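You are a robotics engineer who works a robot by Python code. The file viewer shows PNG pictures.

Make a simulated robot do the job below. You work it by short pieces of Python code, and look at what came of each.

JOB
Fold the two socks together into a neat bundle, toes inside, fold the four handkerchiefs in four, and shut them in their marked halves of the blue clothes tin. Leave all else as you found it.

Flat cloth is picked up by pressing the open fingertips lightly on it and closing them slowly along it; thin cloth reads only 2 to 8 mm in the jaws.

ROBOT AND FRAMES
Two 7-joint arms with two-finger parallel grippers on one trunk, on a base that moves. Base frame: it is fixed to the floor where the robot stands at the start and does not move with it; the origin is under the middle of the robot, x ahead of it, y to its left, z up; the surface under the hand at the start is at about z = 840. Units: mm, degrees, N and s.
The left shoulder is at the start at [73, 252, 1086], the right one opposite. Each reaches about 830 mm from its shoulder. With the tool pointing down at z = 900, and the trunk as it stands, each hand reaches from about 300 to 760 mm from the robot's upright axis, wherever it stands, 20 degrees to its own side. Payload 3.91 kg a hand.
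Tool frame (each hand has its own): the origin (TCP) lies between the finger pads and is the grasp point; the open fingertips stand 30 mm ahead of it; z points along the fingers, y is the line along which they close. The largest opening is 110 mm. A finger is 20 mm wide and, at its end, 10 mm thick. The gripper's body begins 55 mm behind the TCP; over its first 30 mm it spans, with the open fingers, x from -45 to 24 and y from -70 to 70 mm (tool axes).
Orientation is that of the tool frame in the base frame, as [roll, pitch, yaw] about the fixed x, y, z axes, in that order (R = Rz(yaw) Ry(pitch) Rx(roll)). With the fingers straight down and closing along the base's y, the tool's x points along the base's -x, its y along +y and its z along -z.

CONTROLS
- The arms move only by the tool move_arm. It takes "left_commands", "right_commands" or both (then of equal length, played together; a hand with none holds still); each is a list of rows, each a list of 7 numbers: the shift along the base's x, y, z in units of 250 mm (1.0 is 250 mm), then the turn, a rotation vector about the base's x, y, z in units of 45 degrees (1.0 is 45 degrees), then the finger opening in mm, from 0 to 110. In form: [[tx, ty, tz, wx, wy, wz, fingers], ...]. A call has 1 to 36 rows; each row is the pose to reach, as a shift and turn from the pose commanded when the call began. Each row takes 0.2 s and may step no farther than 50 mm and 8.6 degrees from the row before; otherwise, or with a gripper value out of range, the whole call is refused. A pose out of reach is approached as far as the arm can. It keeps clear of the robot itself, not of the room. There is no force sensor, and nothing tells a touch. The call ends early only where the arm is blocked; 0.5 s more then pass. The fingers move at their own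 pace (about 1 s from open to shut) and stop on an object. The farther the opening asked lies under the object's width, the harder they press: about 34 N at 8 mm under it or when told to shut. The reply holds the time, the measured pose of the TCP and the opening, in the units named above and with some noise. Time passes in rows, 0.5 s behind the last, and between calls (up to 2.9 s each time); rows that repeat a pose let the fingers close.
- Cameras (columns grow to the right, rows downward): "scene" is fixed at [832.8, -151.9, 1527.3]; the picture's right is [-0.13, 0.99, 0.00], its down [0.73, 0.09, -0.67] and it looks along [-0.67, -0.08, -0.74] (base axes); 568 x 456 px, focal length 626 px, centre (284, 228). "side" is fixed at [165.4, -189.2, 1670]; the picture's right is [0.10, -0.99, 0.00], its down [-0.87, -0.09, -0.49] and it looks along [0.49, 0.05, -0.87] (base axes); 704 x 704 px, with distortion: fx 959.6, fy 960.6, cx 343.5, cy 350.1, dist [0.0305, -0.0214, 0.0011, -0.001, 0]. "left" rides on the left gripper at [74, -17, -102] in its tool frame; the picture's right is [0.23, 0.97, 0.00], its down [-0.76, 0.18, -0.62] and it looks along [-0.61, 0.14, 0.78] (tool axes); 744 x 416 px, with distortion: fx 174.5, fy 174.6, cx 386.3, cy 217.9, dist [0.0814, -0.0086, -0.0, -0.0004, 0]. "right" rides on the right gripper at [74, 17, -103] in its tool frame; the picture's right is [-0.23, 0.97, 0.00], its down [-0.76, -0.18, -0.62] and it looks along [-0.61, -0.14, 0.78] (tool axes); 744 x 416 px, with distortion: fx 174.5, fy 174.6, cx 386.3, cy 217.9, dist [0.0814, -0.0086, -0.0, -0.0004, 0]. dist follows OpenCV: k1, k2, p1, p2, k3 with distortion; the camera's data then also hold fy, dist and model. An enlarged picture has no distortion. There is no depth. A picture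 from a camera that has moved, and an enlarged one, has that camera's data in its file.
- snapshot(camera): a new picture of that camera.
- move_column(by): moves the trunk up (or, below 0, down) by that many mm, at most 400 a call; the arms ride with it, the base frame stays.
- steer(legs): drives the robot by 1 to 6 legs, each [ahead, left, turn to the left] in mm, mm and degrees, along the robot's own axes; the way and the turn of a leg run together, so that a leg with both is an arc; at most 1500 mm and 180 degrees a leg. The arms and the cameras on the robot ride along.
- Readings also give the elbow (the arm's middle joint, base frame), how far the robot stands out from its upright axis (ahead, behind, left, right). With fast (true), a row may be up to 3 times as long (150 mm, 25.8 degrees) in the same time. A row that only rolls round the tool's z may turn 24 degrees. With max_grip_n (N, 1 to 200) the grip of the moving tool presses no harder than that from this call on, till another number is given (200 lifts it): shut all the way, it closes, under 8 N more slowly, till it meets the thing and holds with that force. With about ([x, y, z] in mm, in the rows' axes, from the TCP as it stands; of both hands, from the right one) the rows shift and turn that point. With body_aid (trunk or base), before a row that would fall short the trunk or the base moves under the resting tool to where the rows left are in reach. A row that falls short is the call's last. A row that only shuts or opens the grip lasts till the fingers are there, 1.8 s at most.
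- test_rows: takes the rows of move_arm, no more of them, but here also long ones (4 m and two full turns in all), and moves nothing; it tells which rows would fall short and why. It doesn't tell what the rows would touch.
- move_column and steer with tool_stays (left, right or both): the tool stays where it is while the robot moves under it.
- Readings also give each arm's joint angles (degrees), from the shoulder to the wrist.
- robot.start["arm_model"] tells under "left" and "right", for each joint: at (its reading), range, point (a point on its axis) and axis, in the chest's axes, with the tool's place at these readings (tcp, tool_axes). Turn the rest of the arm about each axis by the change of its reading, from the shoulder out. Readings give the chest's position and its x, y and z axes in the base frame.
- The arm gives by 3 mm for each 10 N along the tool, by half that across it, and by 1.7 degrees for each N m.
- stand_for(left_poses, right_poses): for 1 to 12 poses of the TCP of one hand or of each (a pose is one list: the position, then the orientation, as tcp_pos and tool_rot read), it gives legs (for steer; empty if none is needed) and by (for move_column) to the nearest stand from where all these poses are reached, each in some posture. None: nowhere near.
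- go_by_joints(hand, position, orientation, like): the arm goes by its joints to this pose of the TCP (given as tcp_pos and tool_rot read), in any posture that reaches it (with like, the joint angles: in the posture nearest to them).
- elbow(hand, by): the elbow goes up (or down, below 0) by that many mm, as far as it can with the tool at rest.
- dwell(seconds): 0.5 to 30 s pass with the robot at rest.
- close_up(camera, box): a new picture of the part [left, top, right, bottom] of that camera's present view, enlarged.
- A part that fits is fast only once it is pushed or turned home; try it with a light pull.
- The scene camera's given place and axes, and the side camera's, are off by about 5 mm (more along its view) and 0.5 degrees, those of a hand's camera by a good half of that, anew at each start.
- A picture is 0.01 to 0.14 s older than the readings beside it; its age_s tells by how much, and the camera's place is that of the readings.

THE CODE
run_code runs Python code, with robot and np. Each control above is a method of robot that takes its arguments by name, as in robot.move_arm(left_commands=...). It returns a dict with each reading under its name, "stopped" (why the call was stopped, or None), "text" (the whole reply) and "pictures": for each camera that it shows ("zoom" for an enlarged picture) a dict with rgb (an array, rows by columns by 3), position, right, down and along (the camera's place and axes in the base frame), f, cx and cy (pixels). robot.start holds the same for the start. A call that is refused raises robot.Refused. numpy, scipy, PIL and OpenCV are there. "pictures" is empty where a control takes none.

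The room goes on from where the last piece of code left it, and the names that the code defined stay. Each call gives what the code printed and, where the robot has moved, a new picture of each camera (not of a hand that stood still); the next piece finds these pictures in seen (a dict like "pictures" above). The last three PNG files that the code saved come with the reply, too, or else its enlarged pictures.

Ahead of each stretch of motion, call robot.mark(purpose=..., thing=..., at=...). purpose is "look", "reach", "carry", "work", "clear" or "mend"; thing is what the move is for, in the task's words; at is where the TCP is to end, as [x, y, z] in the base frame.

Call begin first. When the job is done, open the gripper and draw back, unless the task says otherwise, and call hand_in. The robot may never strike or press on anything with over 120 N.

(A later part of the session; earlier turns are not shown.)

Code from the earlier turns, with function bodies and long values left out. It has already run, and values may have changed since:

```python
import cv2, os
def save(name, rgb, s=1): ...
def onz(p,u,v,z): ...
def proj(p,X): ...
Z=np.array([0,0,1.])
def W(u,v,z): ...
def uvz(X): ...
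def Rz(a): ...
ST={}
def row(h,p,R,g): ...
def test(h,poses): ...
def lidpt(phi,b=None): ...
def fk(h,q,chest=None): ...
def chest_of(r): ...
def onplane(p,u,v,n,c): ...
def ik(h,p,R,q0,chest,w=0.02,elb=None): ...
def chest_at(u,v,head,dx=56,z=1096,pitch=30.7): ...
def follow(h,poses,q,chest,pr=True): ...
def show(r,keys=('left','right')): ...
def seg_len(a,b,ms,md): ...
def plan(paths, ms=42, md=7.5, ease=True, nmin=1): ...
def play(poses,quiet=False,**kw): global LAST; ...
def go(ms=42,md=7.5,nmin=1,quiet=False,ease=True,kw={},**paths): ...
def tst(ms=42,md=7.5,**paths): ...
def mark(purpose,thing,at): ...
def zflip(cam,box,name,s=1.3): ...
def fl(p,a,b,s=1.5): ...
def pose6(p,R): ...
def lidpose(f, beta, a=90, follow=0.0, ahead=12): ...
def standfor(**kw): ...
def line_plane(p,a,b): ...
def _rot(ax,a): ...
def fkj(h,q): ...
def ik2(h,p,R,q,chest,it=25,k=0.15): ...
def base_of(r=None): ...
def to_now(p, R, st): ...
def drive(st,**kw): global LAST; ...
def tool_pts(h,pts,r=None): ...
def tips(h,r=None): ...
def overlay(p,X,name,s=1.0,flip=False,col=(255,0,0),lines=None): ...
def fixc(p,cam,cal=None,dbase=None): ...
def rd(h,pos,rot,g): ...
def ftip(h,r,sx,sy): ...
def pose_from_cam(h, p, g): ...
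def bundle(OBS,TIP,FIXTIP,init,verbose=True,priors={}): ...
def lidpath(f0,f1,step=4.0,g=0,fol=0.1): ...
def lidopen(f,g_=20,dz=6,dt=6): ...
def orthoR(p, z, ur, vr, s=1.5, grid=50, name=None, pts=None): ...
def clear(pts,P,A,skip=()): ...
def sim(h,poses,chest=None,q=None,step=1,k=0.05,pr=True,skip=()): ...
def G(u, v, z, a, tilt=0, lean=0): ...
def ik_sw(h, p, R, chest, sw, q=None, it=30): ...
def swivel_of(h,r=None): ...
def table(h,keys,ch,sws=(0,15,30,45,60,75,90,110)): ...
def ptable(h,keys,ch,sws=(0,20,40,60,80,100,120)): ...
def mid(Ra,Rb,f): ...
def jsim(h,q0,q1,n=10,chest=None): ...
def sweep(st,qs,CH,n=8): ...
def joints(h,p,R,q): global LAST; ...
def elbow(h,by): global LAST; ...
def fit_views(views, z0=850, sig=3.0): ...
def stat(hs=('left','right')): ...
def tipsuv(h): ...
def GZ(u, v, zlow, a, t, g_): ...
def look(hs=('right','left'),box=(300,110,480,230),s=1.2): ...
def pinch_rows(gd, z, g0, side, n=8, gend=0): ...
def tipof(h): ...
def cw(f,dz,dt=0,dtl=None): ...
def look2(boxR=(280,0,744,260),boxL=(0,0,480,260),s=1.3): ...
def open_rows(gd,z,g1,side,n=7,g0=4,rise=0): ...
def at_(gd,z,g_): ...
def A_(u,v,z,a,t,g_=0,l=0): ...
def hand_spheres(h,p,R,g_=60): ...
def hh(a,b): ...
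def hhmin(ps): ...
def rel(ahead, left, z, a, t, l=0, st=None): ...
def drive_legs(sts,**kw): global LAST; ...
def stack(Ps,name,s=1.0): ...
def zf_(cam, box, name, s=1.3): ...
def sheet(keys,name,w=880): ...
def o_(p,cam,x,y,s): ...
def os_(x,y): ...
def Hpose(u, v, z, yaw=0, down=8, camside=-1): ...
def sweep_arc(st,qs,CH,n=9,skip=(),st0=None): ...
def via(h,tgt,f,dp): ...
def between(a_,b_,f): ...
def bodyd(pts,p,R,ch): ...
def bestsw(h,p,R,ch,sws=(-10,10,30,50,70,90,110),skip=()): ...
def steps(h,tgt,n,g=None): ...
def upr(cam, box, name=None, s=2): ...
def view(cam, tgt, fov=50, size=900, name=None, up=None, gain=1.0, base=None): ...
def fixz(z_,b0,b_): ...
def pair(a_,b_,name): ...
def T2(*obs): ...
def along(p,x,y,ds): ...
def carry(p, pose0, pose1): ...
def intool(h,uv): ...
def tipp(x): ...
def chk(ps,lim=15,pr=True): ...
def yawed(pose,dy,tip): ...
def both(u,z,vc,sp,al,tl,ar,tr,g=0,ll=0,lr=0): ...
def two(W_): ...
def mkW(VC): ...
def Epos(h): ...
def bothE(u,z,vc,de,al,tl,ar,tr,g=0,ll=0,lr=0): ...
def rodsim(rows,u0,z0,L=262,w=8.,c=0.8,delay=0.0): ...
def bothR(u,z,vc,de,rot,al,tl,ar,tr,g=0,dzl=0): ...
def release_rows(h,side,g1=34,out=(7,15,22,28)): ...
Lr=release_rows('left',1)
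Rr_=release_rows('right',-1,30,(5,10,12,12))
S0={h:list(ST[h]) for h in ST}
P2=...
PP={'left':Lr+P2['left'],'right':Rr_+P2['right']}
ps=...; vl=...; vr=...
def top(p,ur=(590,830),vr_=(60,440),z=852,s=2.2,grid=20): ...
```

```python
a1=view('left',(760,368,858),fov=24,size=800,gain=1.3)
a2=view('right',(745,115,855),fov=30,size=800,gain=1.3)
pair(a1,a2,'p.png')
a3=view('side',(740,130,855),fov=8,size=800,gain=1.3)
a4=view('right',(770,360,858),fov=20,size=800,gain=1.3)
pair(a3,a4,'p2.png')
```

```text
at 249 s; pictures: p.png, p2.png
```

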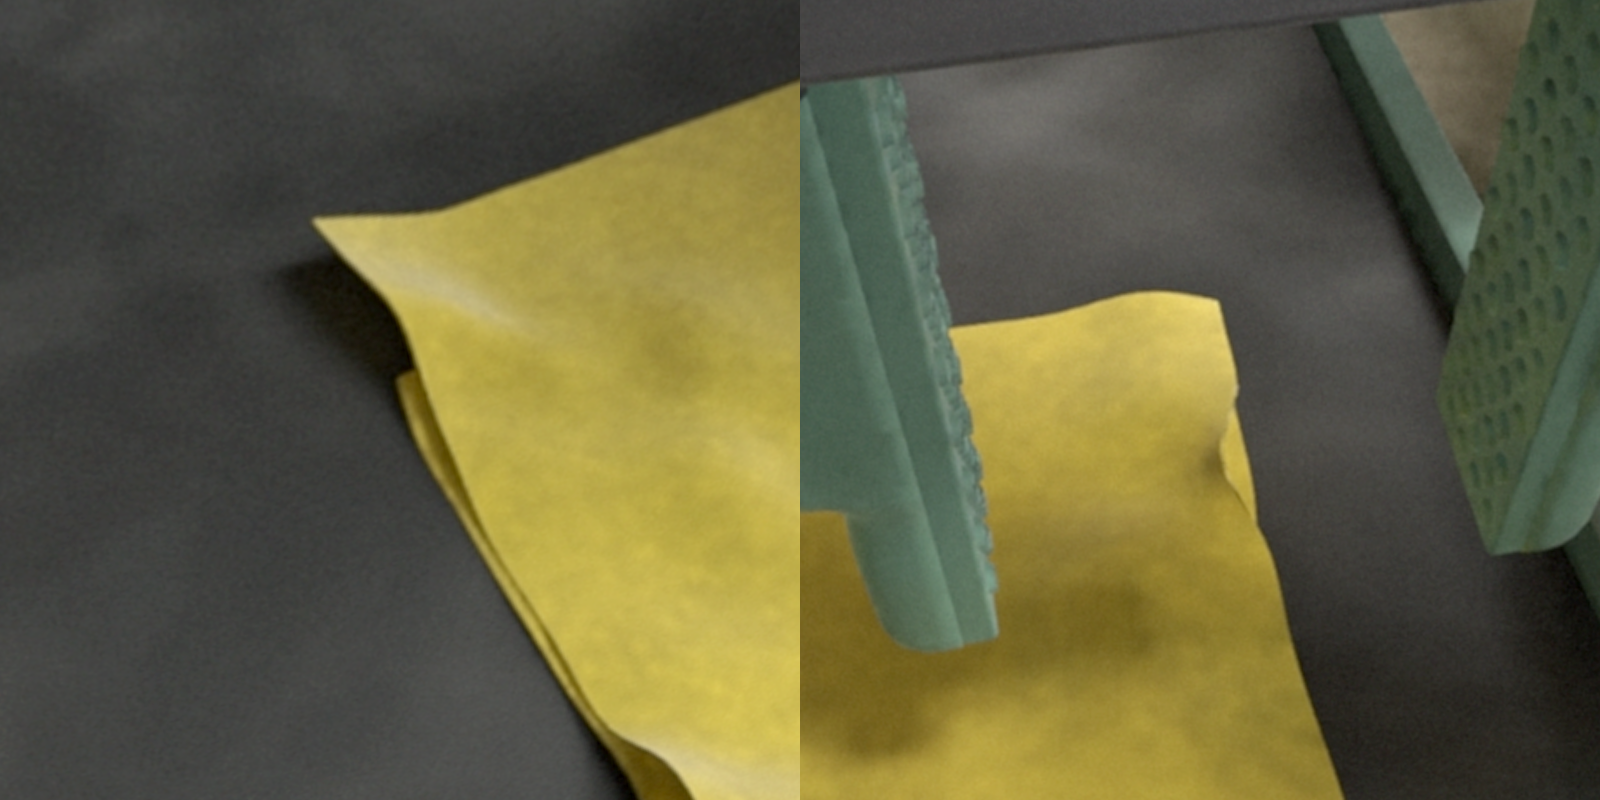

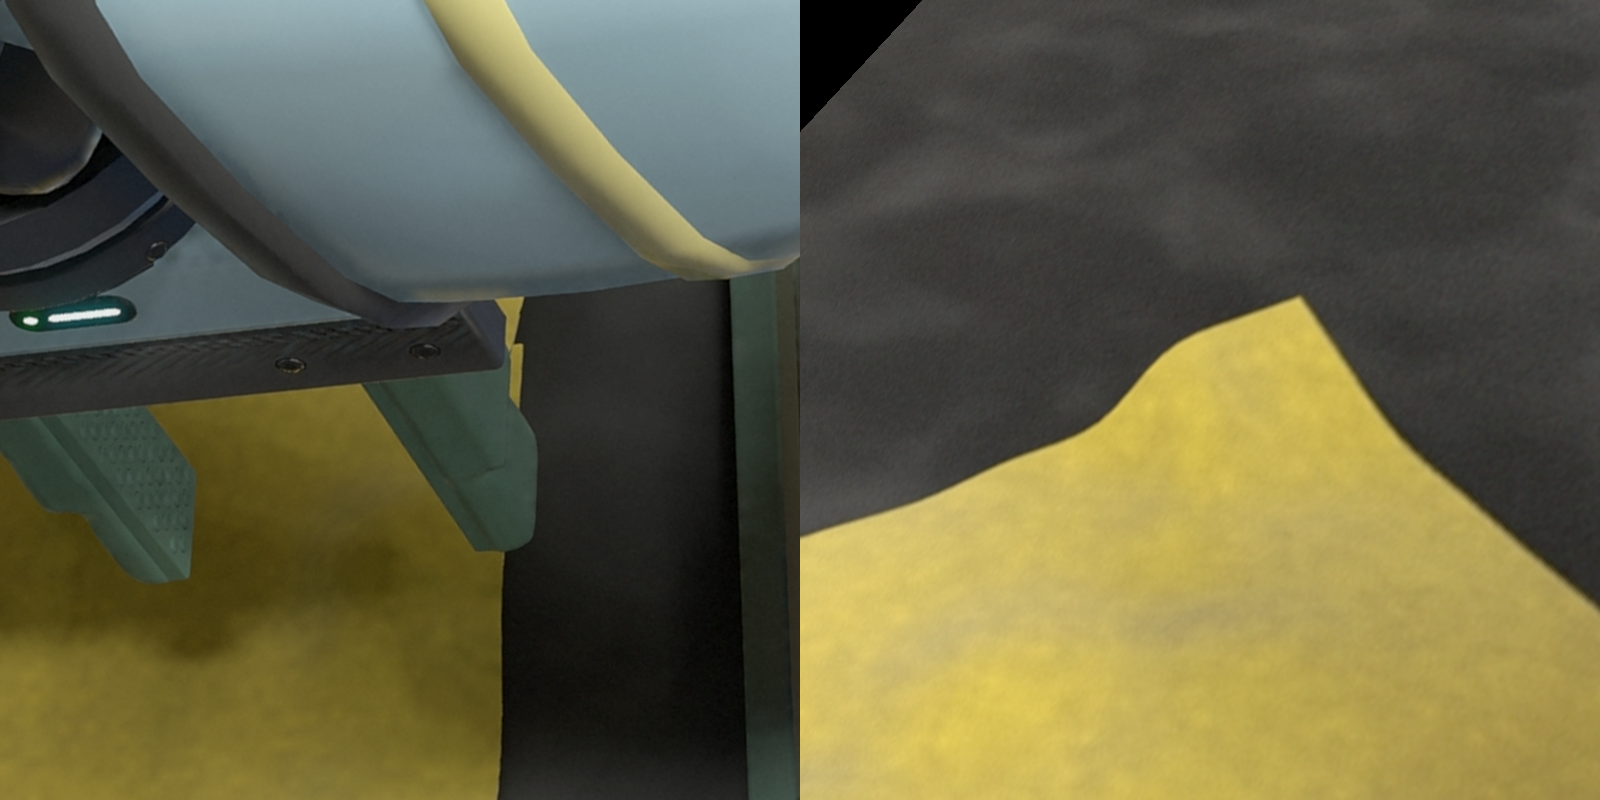

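```python
print('upper left',T2((a1,313,219),(a4,500,296)))
print('lower left',uvz(onz(a1,397,377,855)))
print('upper right',T2((a2,418,300),(vl,486,291)), uvz(onz(a2,418,300,853)))
print('lower right',uvz(onz(a3,522,344,852)),uvz(onz(a2,438,388,851)))
```

```text
upper left (array([792.4, 363.9, 866.3]), [1.7, 1.7])
lower left [766.  364.6 855. ]
upper right (array([761.5, 107.7, 858.6]), [0.7, 0.7]) [765.4 106.6 853. ]
lower right [749.2 108.4 852. ] [748.7 107.9 851. ]
at 249 s; pictures: none, as the robot has not moved
```

```python
gd=dict(u=699,v=116,a=-3,t=6,l=-4)
down=plan({'right':[at_(gd,868,40),at_(gd,849.5,40)]},ms=22)['right']
pin=pinch_rows(gd,849.5,40,+1,n=5)
print(chk({'right':down+pin},lim=5))
# real body corners
p,R,_=at_(gd,849.5,40)
for c in ([-45,-70,-55],[-45,-70,-85],[24,-70,-85],[-45,-70,-130]): print(uvz(p+R.apply(c)).round(0))
print('lid edge from right cam', along(seen['right'],320,235,[150,180,210]))
sc=robot.snapshot(camera='side')['pictures']['side']
print('tin corner',uvz(onz(sc,409,254,927)),uvz(onz(sc,277,528,927)))
```

```text
right clear (19, 'lid0', 'hand', 2) margin 39 err 0.0 body 267 q [ 80.  19. -97.  79.  71. -69.  72.] elb [ 537. -142. 1158.]
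rows 11 hand-hand 180
True
[731.  38. 935.]
[728.  37. 964.]
[660.  40. 957.]
[ 723.   34. 1009.]
lid edge from right cam [array([696.,  69., 937.]), array([713.,  53., 918.]), array([730.,  37., 899.])]
tin corner [716.6  29.1 927. ] [425.7  24.5 927. ]
at 249 s; pictures: none, as the robot has not moved
```

```python
mark('reach','yellow handkerchief',down[-1][0])
play({'right':down},quiet=True); stat(['right'])
a0=view('right',(699,120,855),fov=40,size=800,gain=1.3)
tp=uvz(tool_pts('right',[[0,0,30]])[0]); tc=tipp(ST['right']); print(tp-tc)
save('p.png',a0['rgb'])
```

```text
right tip [700.6 114.  852.6] tip-cmd [ 1.6 -2.   2.1] (18, 'lid0', 'hand') sw 91 g 40.1
[ 1.6 -2.   2.1]
at 251 s; pictures: scene, right, side, p.png
```

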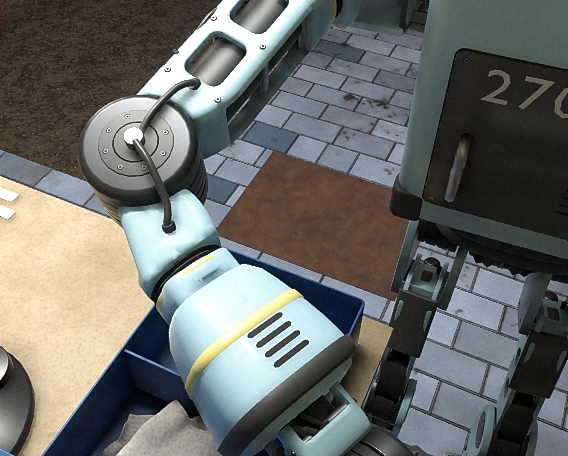

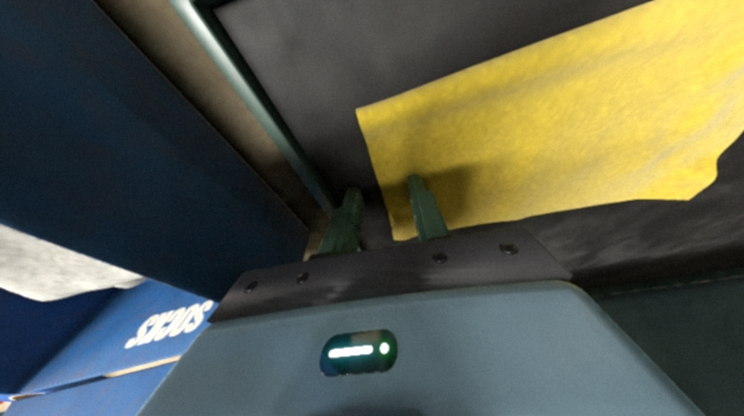

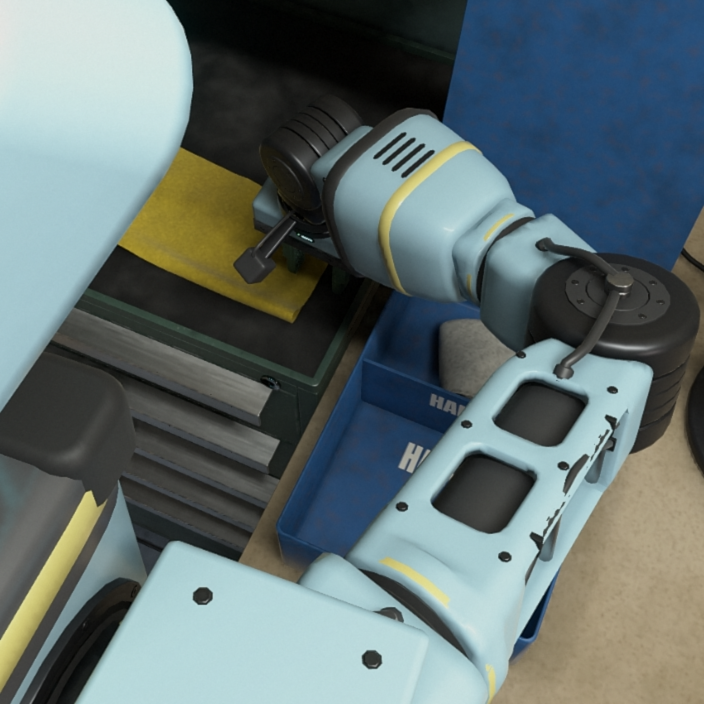

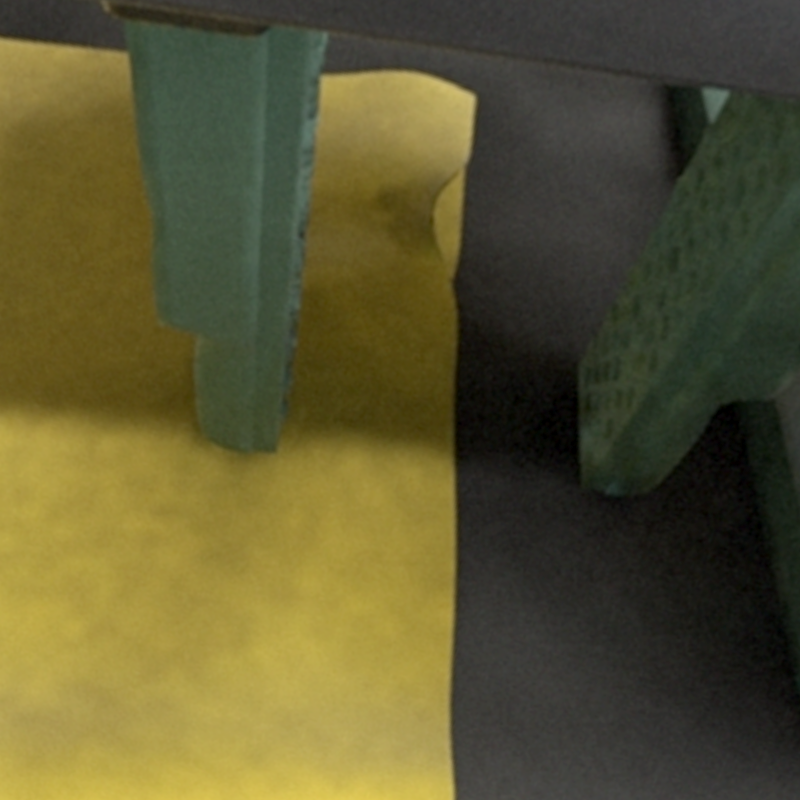

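```python
pin=pinch_rows(gd,849.5,40,+1,n=6)
play({'right':pin},quiet=True,max_grip_n=25); stat(['right'])
a0=view('right',(699,130,860),fov=50,size=800,gain=1.3)
a1=view('left',(699,125,860),fov=24,size=800,gain=1.3)
pair(a0,a1,'p.png')
```

```text
right tip [700.2 134.8 853.5] tip-cmd [0.4 1.8 1.8] (34, 'lid0', 'hand') sw 90 g 1.5
at 253 s; pictures: scene, right, side, p.png
```

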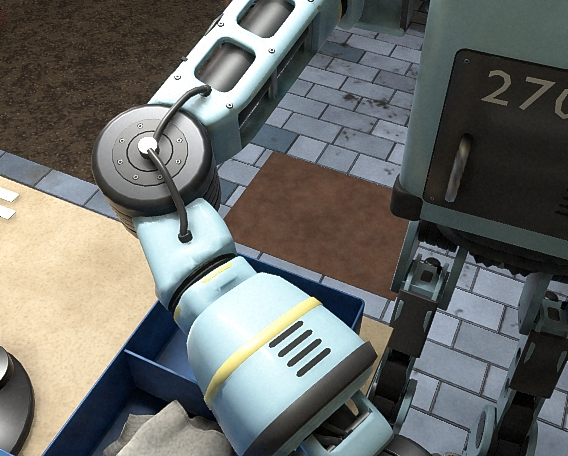

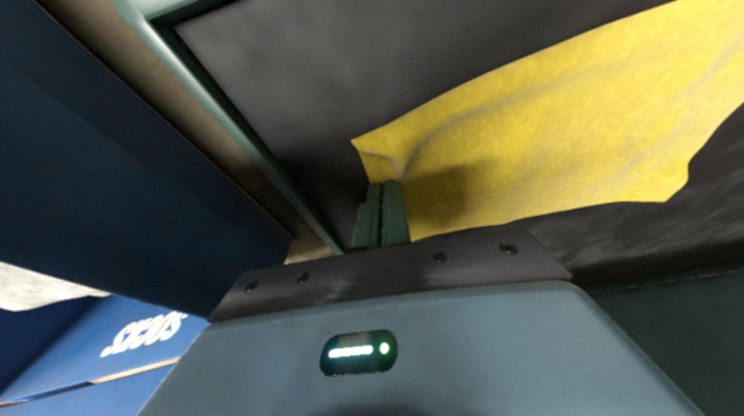

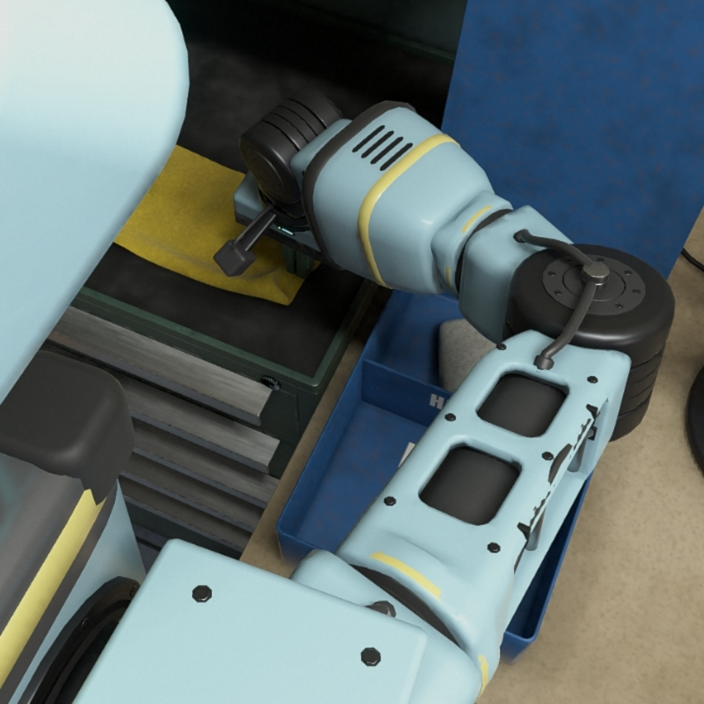

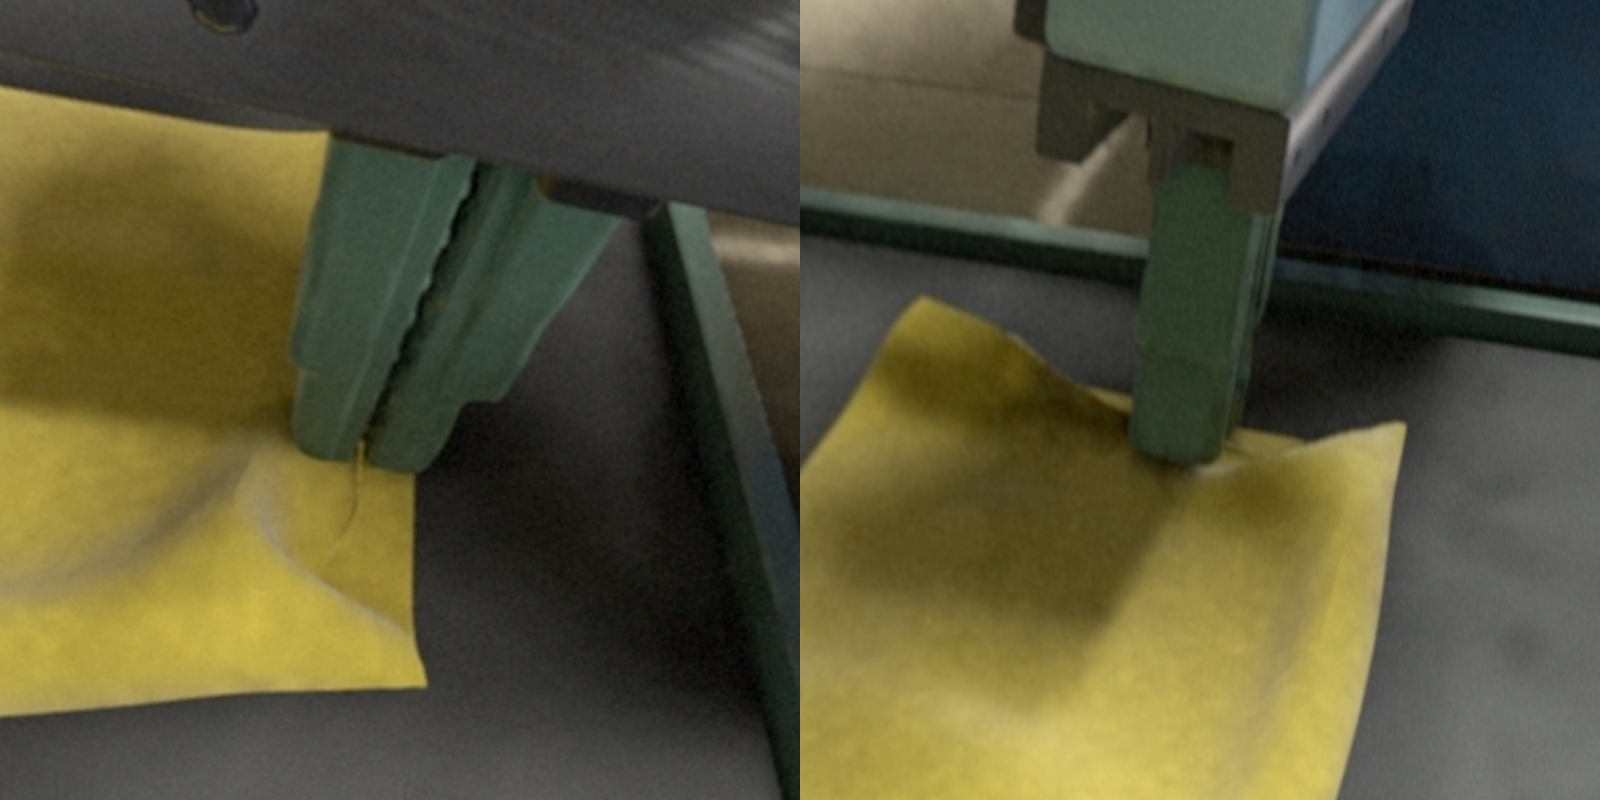

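```python
p,R,_=ST['right']; V_=W(0,1,0)-W(0,0,0)
rs=[(p-V_*6,R,0.),(p-V_*12,R,0.),(p-V_*17+Z*5,R,0.),(p-V_*21+Z*6,R,0.),(p-V_*21+Z*7,R,16.),(p-V_*21+Z*12,R,22.)]
gm=dict(u=706,v=241,a=-4.5,t=0,l=0)
S0=list(ST['right']); ST['right']=list(rs[-1])
P2=plan({'right':[(*G(700,122,885,-3,5,-3),30),at_(gm,885,52)]})['right']; ST['right']=S0
if chk({'right':rs+P2},lim=10):
    mark('mend','yellow handkerchief',rs[-1][0])
    play({'right':rs},quiet=True)
    mark('reach','yellow handkerchief',at_(gm,852,0)[0])
    play({'right':P2})
    vl=view('left',(710,270,852),fov=80,size=900)
    vr=view('right',(700,240,852),fov=110,size=1000)
    save('t.png',np.vstack([top(vl,z=856),top(vr,z=852)]))
```

```text
right clear (16, 'lid0', 'hand', 3) margin 19 err 0.0 body 220 q [ 83.  -4. -95.  52.  80. -78.  66.] elb [ 537.   -8. 1172.]
rows 11 hand-hand 61
t 255.9 stopped None base [239.4, 93.5, -13.9] chest [226.9, 97.8, 1261.2] travel [-513.0, 2.0] out [560.0, 280.0, 440.0, 310.0]
right uvz [706.7 241.7 915.1] cmd [706. 241. 915.] rot [180.0, -0.2, 157.2] g 52.4 elb [ 536.   -7. 1170.] q [ 82.  -4. -93.  51.  80. -79.  66.]
at 256 s; pictures: scene, right, side, t.png
```

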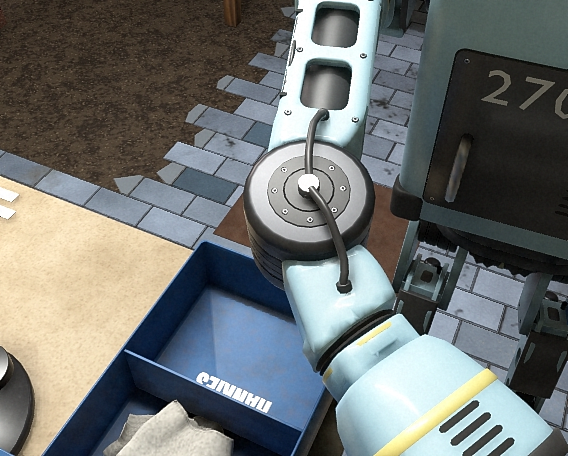

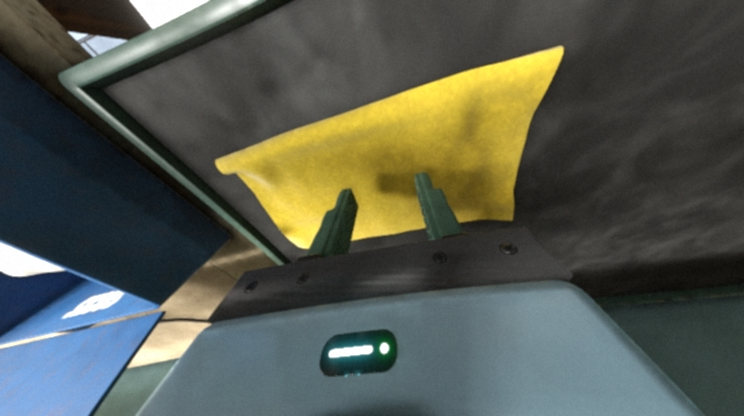

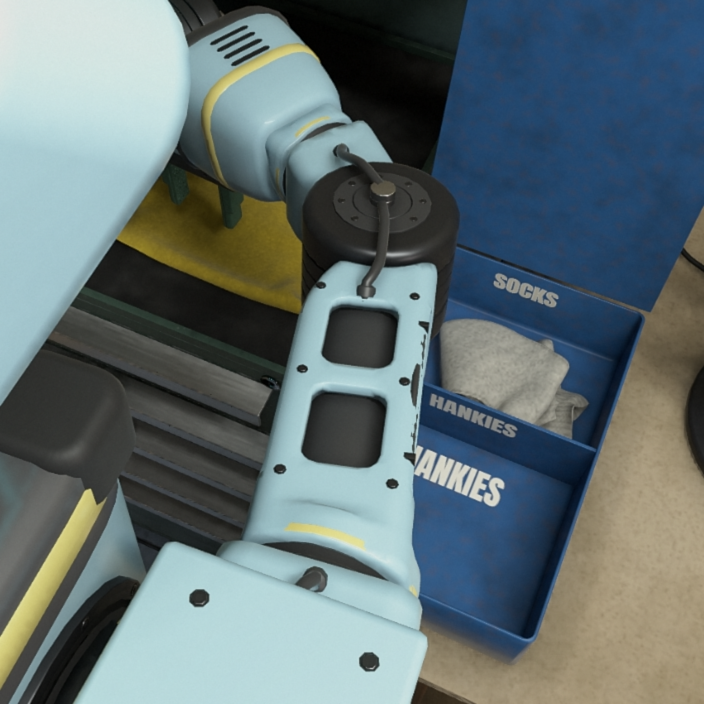

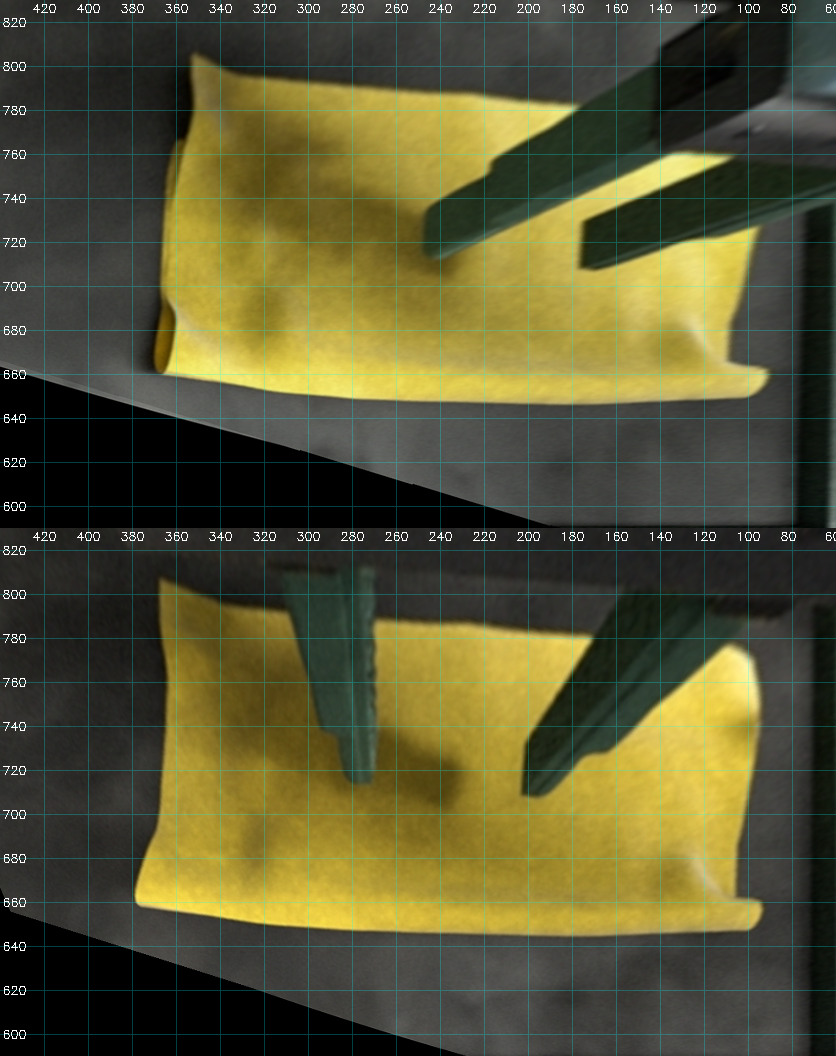

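```python
gm=dict(u=712,v=234,a=-4,t=0,l=0)
down=plan({'right':[at_(gm,850,52)]},ms=18)['right']
mark('reach','yellow handkerchief',down[-1][0])
play({'right':down},quiet=True); stat(['right'])
dz=(uvz(tool_pts('right',[[0,0,30]])[0])-tipp(ST['right']))[2]
if dz>1.0:
    play({'right':pinch_rows(gm,850,52,0,n=7)},quiet=True); stat(['right'])
a0=view('right',(705,234,860),fov=70,size=800,gain=1.3)
a1=view('left',(712,234,860),fov=45,size=800,gain=1.3)
pair(a0,a1,'p.png')
```

```text
right tip [712.8 235.2 851.6] tip-cmd [0.8 1.2 1.6] (72, 'wshelf', 'fa') sw 86 g 52.4
right tip [713.3 234.9 851.5] tip-cmd [1.3 0.9 1.5] (72, 'wshelf', 'fa') sw 86 g 10.2
at 260 s; pictures: scene, right, side, p.png
```

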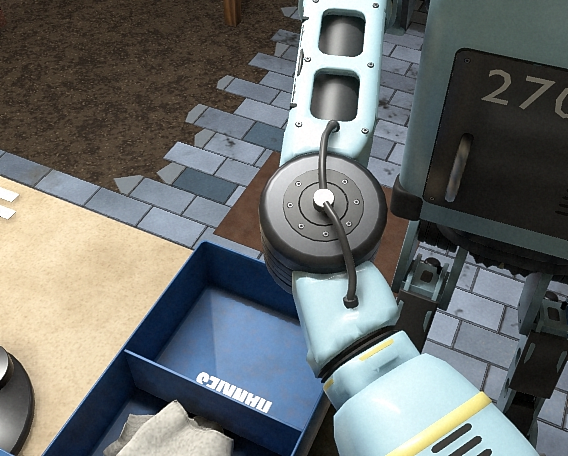

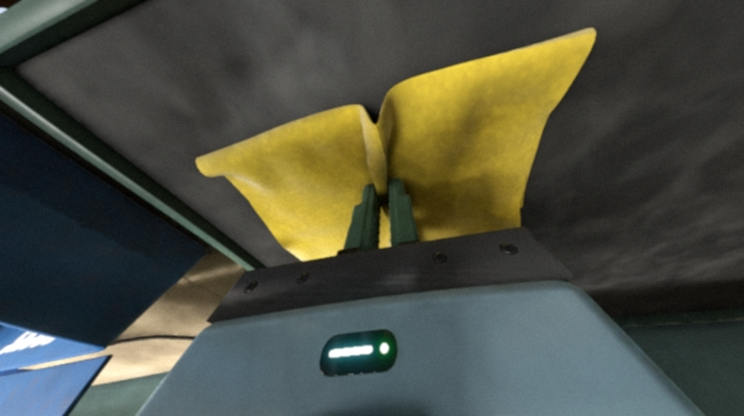

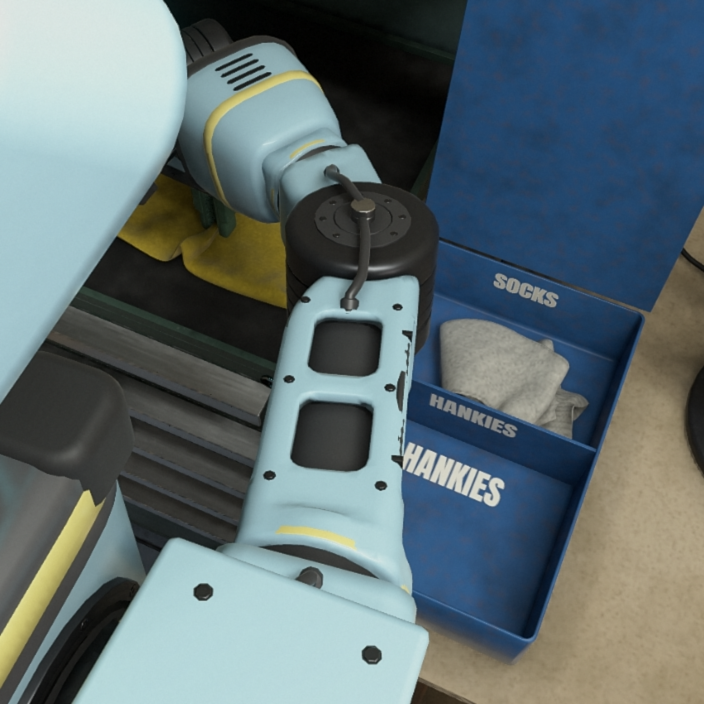

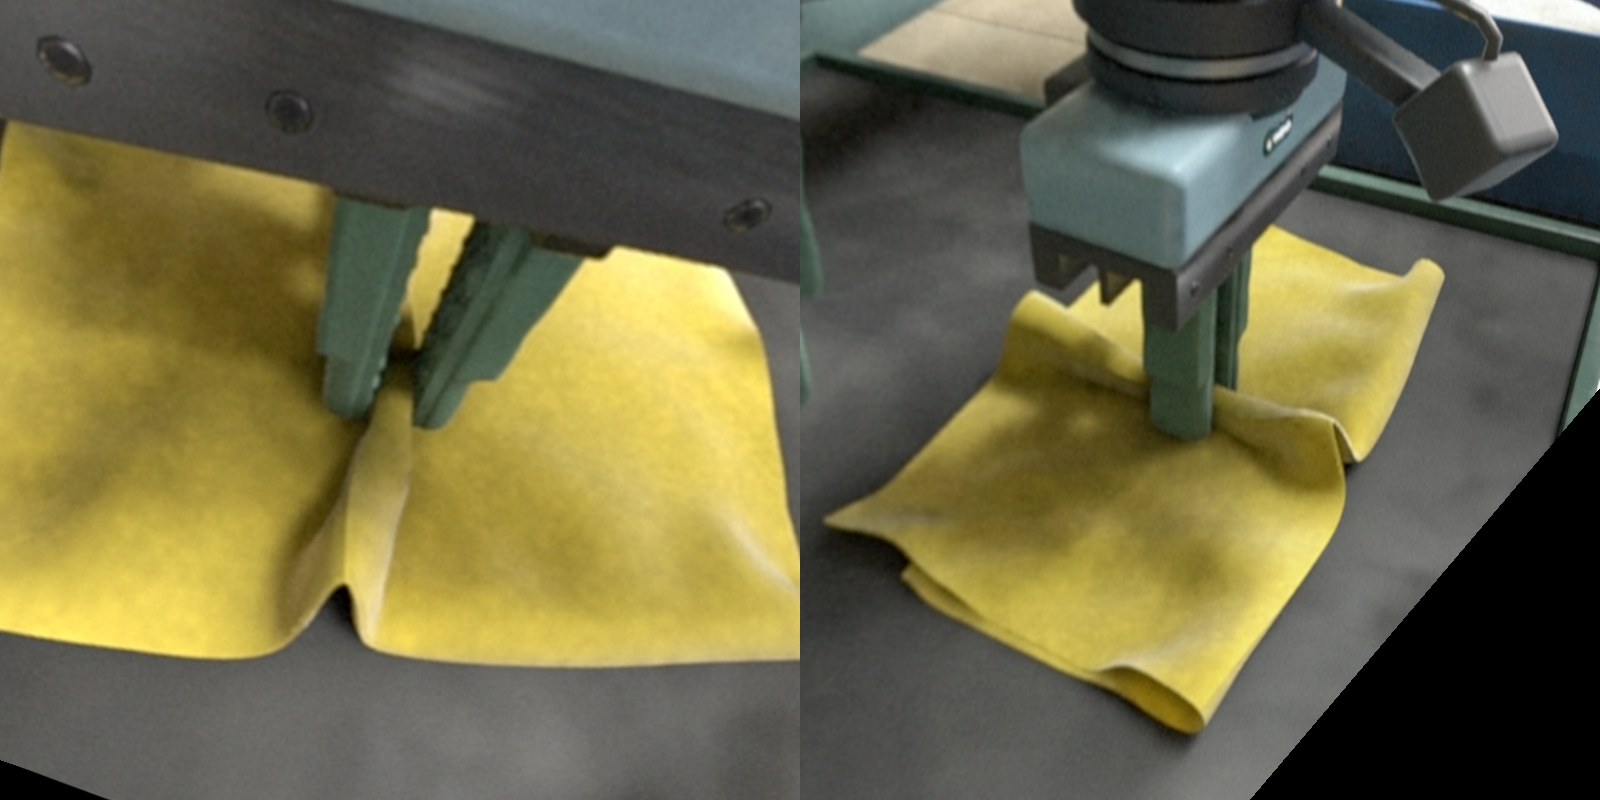

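```python
r=robot.snapshot(camera='right'); print(r['right_grip_width'], r['time_s'])
a0=view('right',(712,234,860),fov=25,size=800,gain=1.6)
a1=view('left',(712,234,860),fov=18,size=800,gain=1.6)
pair(a0,a1,'p.png')
```

```text
Traceback (most recent call last):
  File "code214", line 2, in <module>
    r=robot.snapshot(camera='right'); print(r['right_grip_width'], r['time_s'])
                                            ~^^^^^^^^^^^^^^^^^^^^
KeyError: 'right_grip_width'
at 260 s; pictures: none, as the robot has not moved
```

```python
print(r.keys(), r['text'][:400])
a0=view('right',(712,234,860),fov=25,size=800,gain=1.6)
a1=view('left',(712,234,860),fov=18,size=800,gain=1.6)
pair(a0,a1,'p.png')
```

```text
dict_keys(['stopped', 'text', 'taken', 'pictures']) taken
at 260 s; pictures: p.png
```

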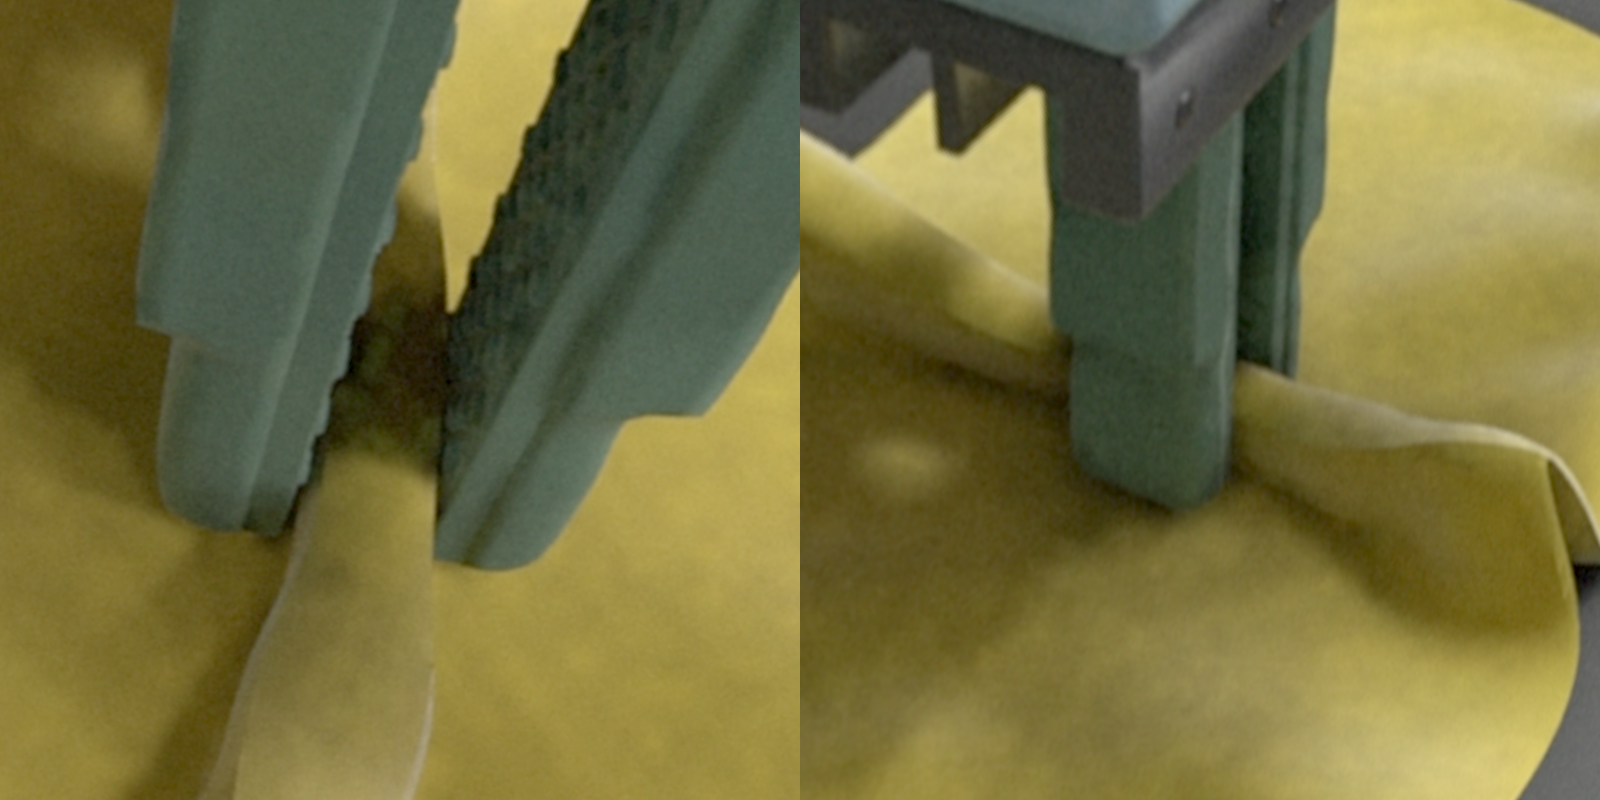

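```python
up=[at_(gm,z_,0) for z_ in (853,858,866,878,892,905)]
mark('work','yellow handkerchief',at_(gm,1005,0)[0])
if chk({'right':up}):
    play({'right':up},quiet=True); stat(['right'])
a0=view('right',(700,234,880),fov=90,size=800,gain=1.3)
a1=view('left',(712,250,875),fov=50,size=800,gain=1.3)
pair(a0,a1,'p.png')
```

```text
right clear (44, 'wshelf', 'fa', 5) margin 18 err 0.0 body 214 q [ 84.  -3. -93.  53.  81. -80.  65.] elb [ 541.  -17. 1182.]
rows 6 hand-hand 69
right tip [712.5 234.9 905.3] tip-cmd [0.5 0.9 0.3] (44, 'wshelf', 'fa') sw 88 g 10.0
at 263 s; pictures: scene, right, side, p.png
```

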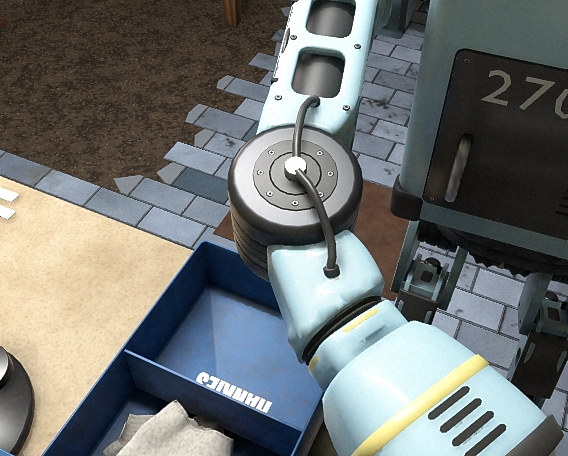

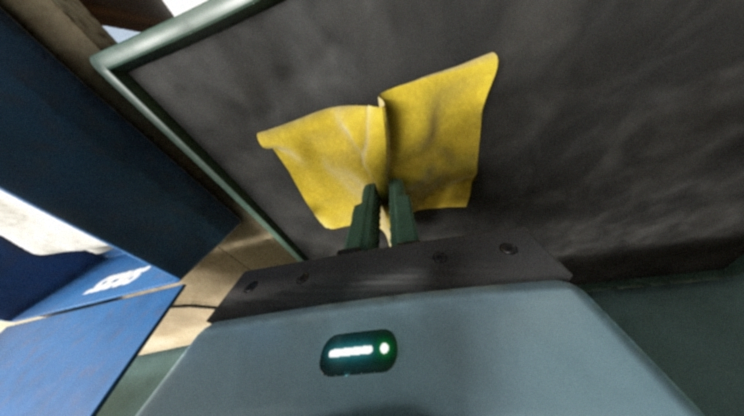

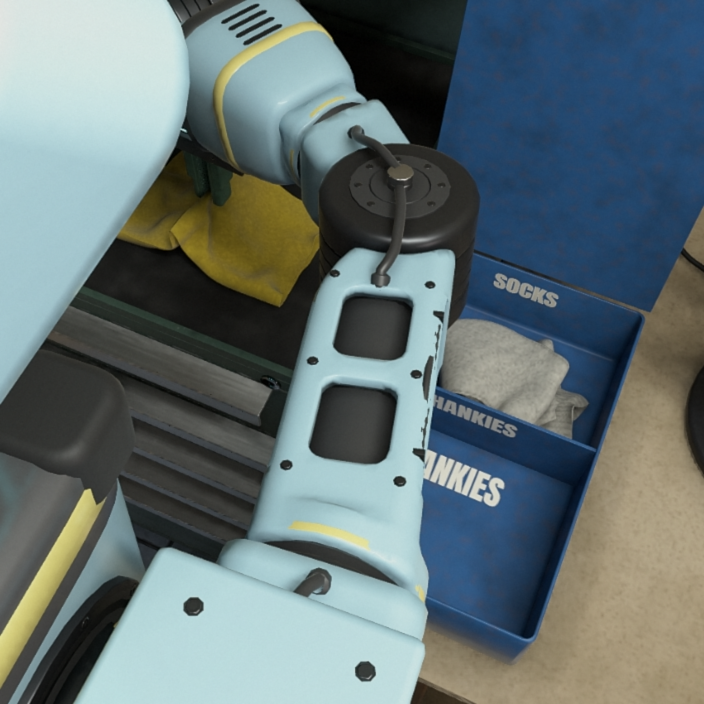

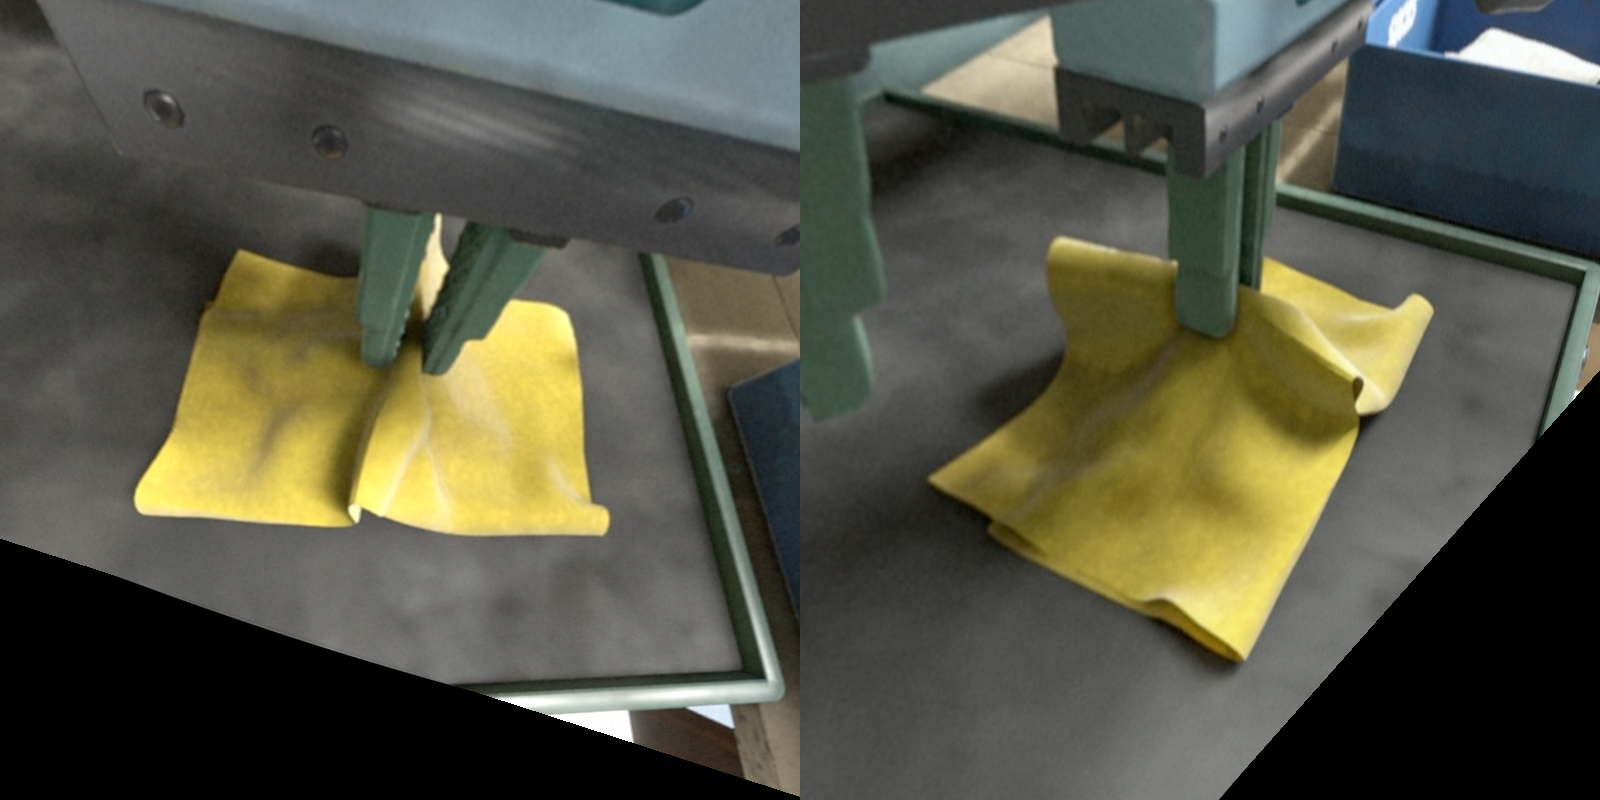

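```python
P=plan({'right':[(*G(700,232,945,-4,4),0),(*G(675,225,990,-3,8),0),(*G(600,180,1005,0,10),0),(*G(530,110,1005,0,10),0)]},ms=22)
rest=[(*G(505,40,1000,0,10),0),(*G(505,-40,985,0,10),0),(*G(505,-105,930,0,10),0),(*G(505,-140,860,0,10),0)]
S0=list(ST['right']); ST['right']=list(P['right'][-1]); P3=plan({'right':rest},ms=22); ST['right']=S0
print(chk(P))
q=sim('right',P['right']+P3['right'],step=3)
```

```text
right clear (48, 'wshelf', 'fa', 0) margin 16 err 0.0 body 130 q [ 96.  28. -96. 128.  75. -88. 105.] elb [ 540. -194. 1246.]
rows 14 hand-hand 69
True
[708. 233. 946.] e 0.0 mg 22 body 227 (48, 'wshelf', 'fa') q [ 86.  -1. -95.  58.  82. -80.  68.] elb [ 546.  -25. 1191.]
[ 680.  228. 1005.] e 0.0 mg 28 body 240 (92, 'wshelf', 'fa') q [ 92.   5. -94.  77.  79. -83.  80.] elb [ 556.  -61. 1226.]
[ 630.  201. 1028.] e 0.0 mg 30 body 243 (99, 'fan', 'ua') q [ 95.  12. -94.  95.  78. -85.  90.] elb [ 557. -103. 1241.]
[ 578.  163. 1035.] e 0.0 mg 28 body 187 (72, 'fan', 'ua') q [ 96.  20. -95. 112.  77. -87.  98.] elb [ 553. -144. 1246.]
[ 532.  117. 1035.] e 0.0 mg 18 body 137 (58, 'fan', 'ua') q [ 96.  27. -95. 126.  75. -88. 104.] elb [ 542. -188. 1246.]
[ 514.   79. 1032.] e 0.0 mg 10 body 117 (63, 'fan', 'ua') q [ 96.  34. -96. 134.  74. -88. 105.] elb [ 527. -225. 1246.]
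[ 500.   18. 1025.] e 0.0 mg 2 body 99 (101, 'fan', 'ua') q [ 95.  47. -99. 142.  71. -87. 100.] elb [ 489. -288. 1244.]
[ 500.  -44. 1011.] e 4.4 mg 0 body 116 (138, 'fan', 'fa') q [  94.   61. -101.  144.   67.  -83.   90.] elb [ 431. -347. 1242.]
[500. -92. 970.] e 0.0 mg 1 body 146 (122, 'tin', 'hand') q [  90.   71. -106.  143.   59.  -76.   81.] elb [ 381. -379. 1231.]
[ 500. -126.  917.] e 0.0 mg 7 body 175 (69, 'tin', 'hand') q [  84.   75. -111.  137.   51.  -68.   76.] elb [ 356. -390. 1221.]
[ 500. -140.  890.] e 0.0 mg 10 body 188 (41, 'tin', 'hand') q [  81.   75. -113.  134.   47.  -63.   75.] elb [ 352. -391. 1215.]
right worst (41, 'tin', 'hand', 29) margin 0 err 4.4 body 99
at 263 s; pictures: none, as the robot has not moved
```

```python
for tt in (0,-4):
    P=plan({'right':[(*G(700,232,945,-4,3),0),(*G(675,225,990,-3,4),0),(*G(600,180,1005,0,2),0),(*G(530,110,1003,0,tt),0)]},ms=22)
    rest=[(*G(508,40,998,0,tt),0),(*G(508,-40,982,0,tt),0),(*G(508,-105,930,0,tt),0),(*G(508,-140,860,0,tt),0)]
    S0=list(ST['right']); ST['right']=list(P['right'][-1]); P3=plan({'right':rest},ms=22); ST['right']=S0
    q=sim('right',P['right']+P3['right'],step=0)
```

```text
right worst (43, 'tin', 'hand', 29) margin 7 err 0.0 body 122
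right worst (41, 'tin', 'hand', 29) margin 10 err 0.0 body 131
at 263 s; pictures: none, as the robot has not moved
```

```python
TT=-3
P=plan({'right':[(*G(700,232,945,-4,3),0),(*G(675,225,990,-3,4),0),(*G(600,180,1005,0,2),0),(*G(520,105,1003,0,TT),0)]},ms=22)
if chk(P):
    mark('carry','yellow handkerchief',G(508,-140,860,0,TT)[0])
    play(P,quiet=True); stat(['right'])
a0=view('right',(520,105,940),fov=90,size=800,gain=1.3)
a1=view('left',(520,105,940),fov=35,size=800,gain=1.3)
pair(a0,a1,'p.png')
```

```text
right clear (47, 'wshelf', 'fa', 0) margin 22 err 0.0 body 146 q [ 92.  30. -92. 122.  87. -89.  96.] elb [ 536. -204. 1232.]
rows 15 hand-hand 69
right tip [ 520.4  104.7 1003.5] tip-cmd [ 0.4 -0.3  0.5] (59, 'fan', 'ua') sw 88 g 10.0
at 267 s; pictures: scene, right, side, p.png
```

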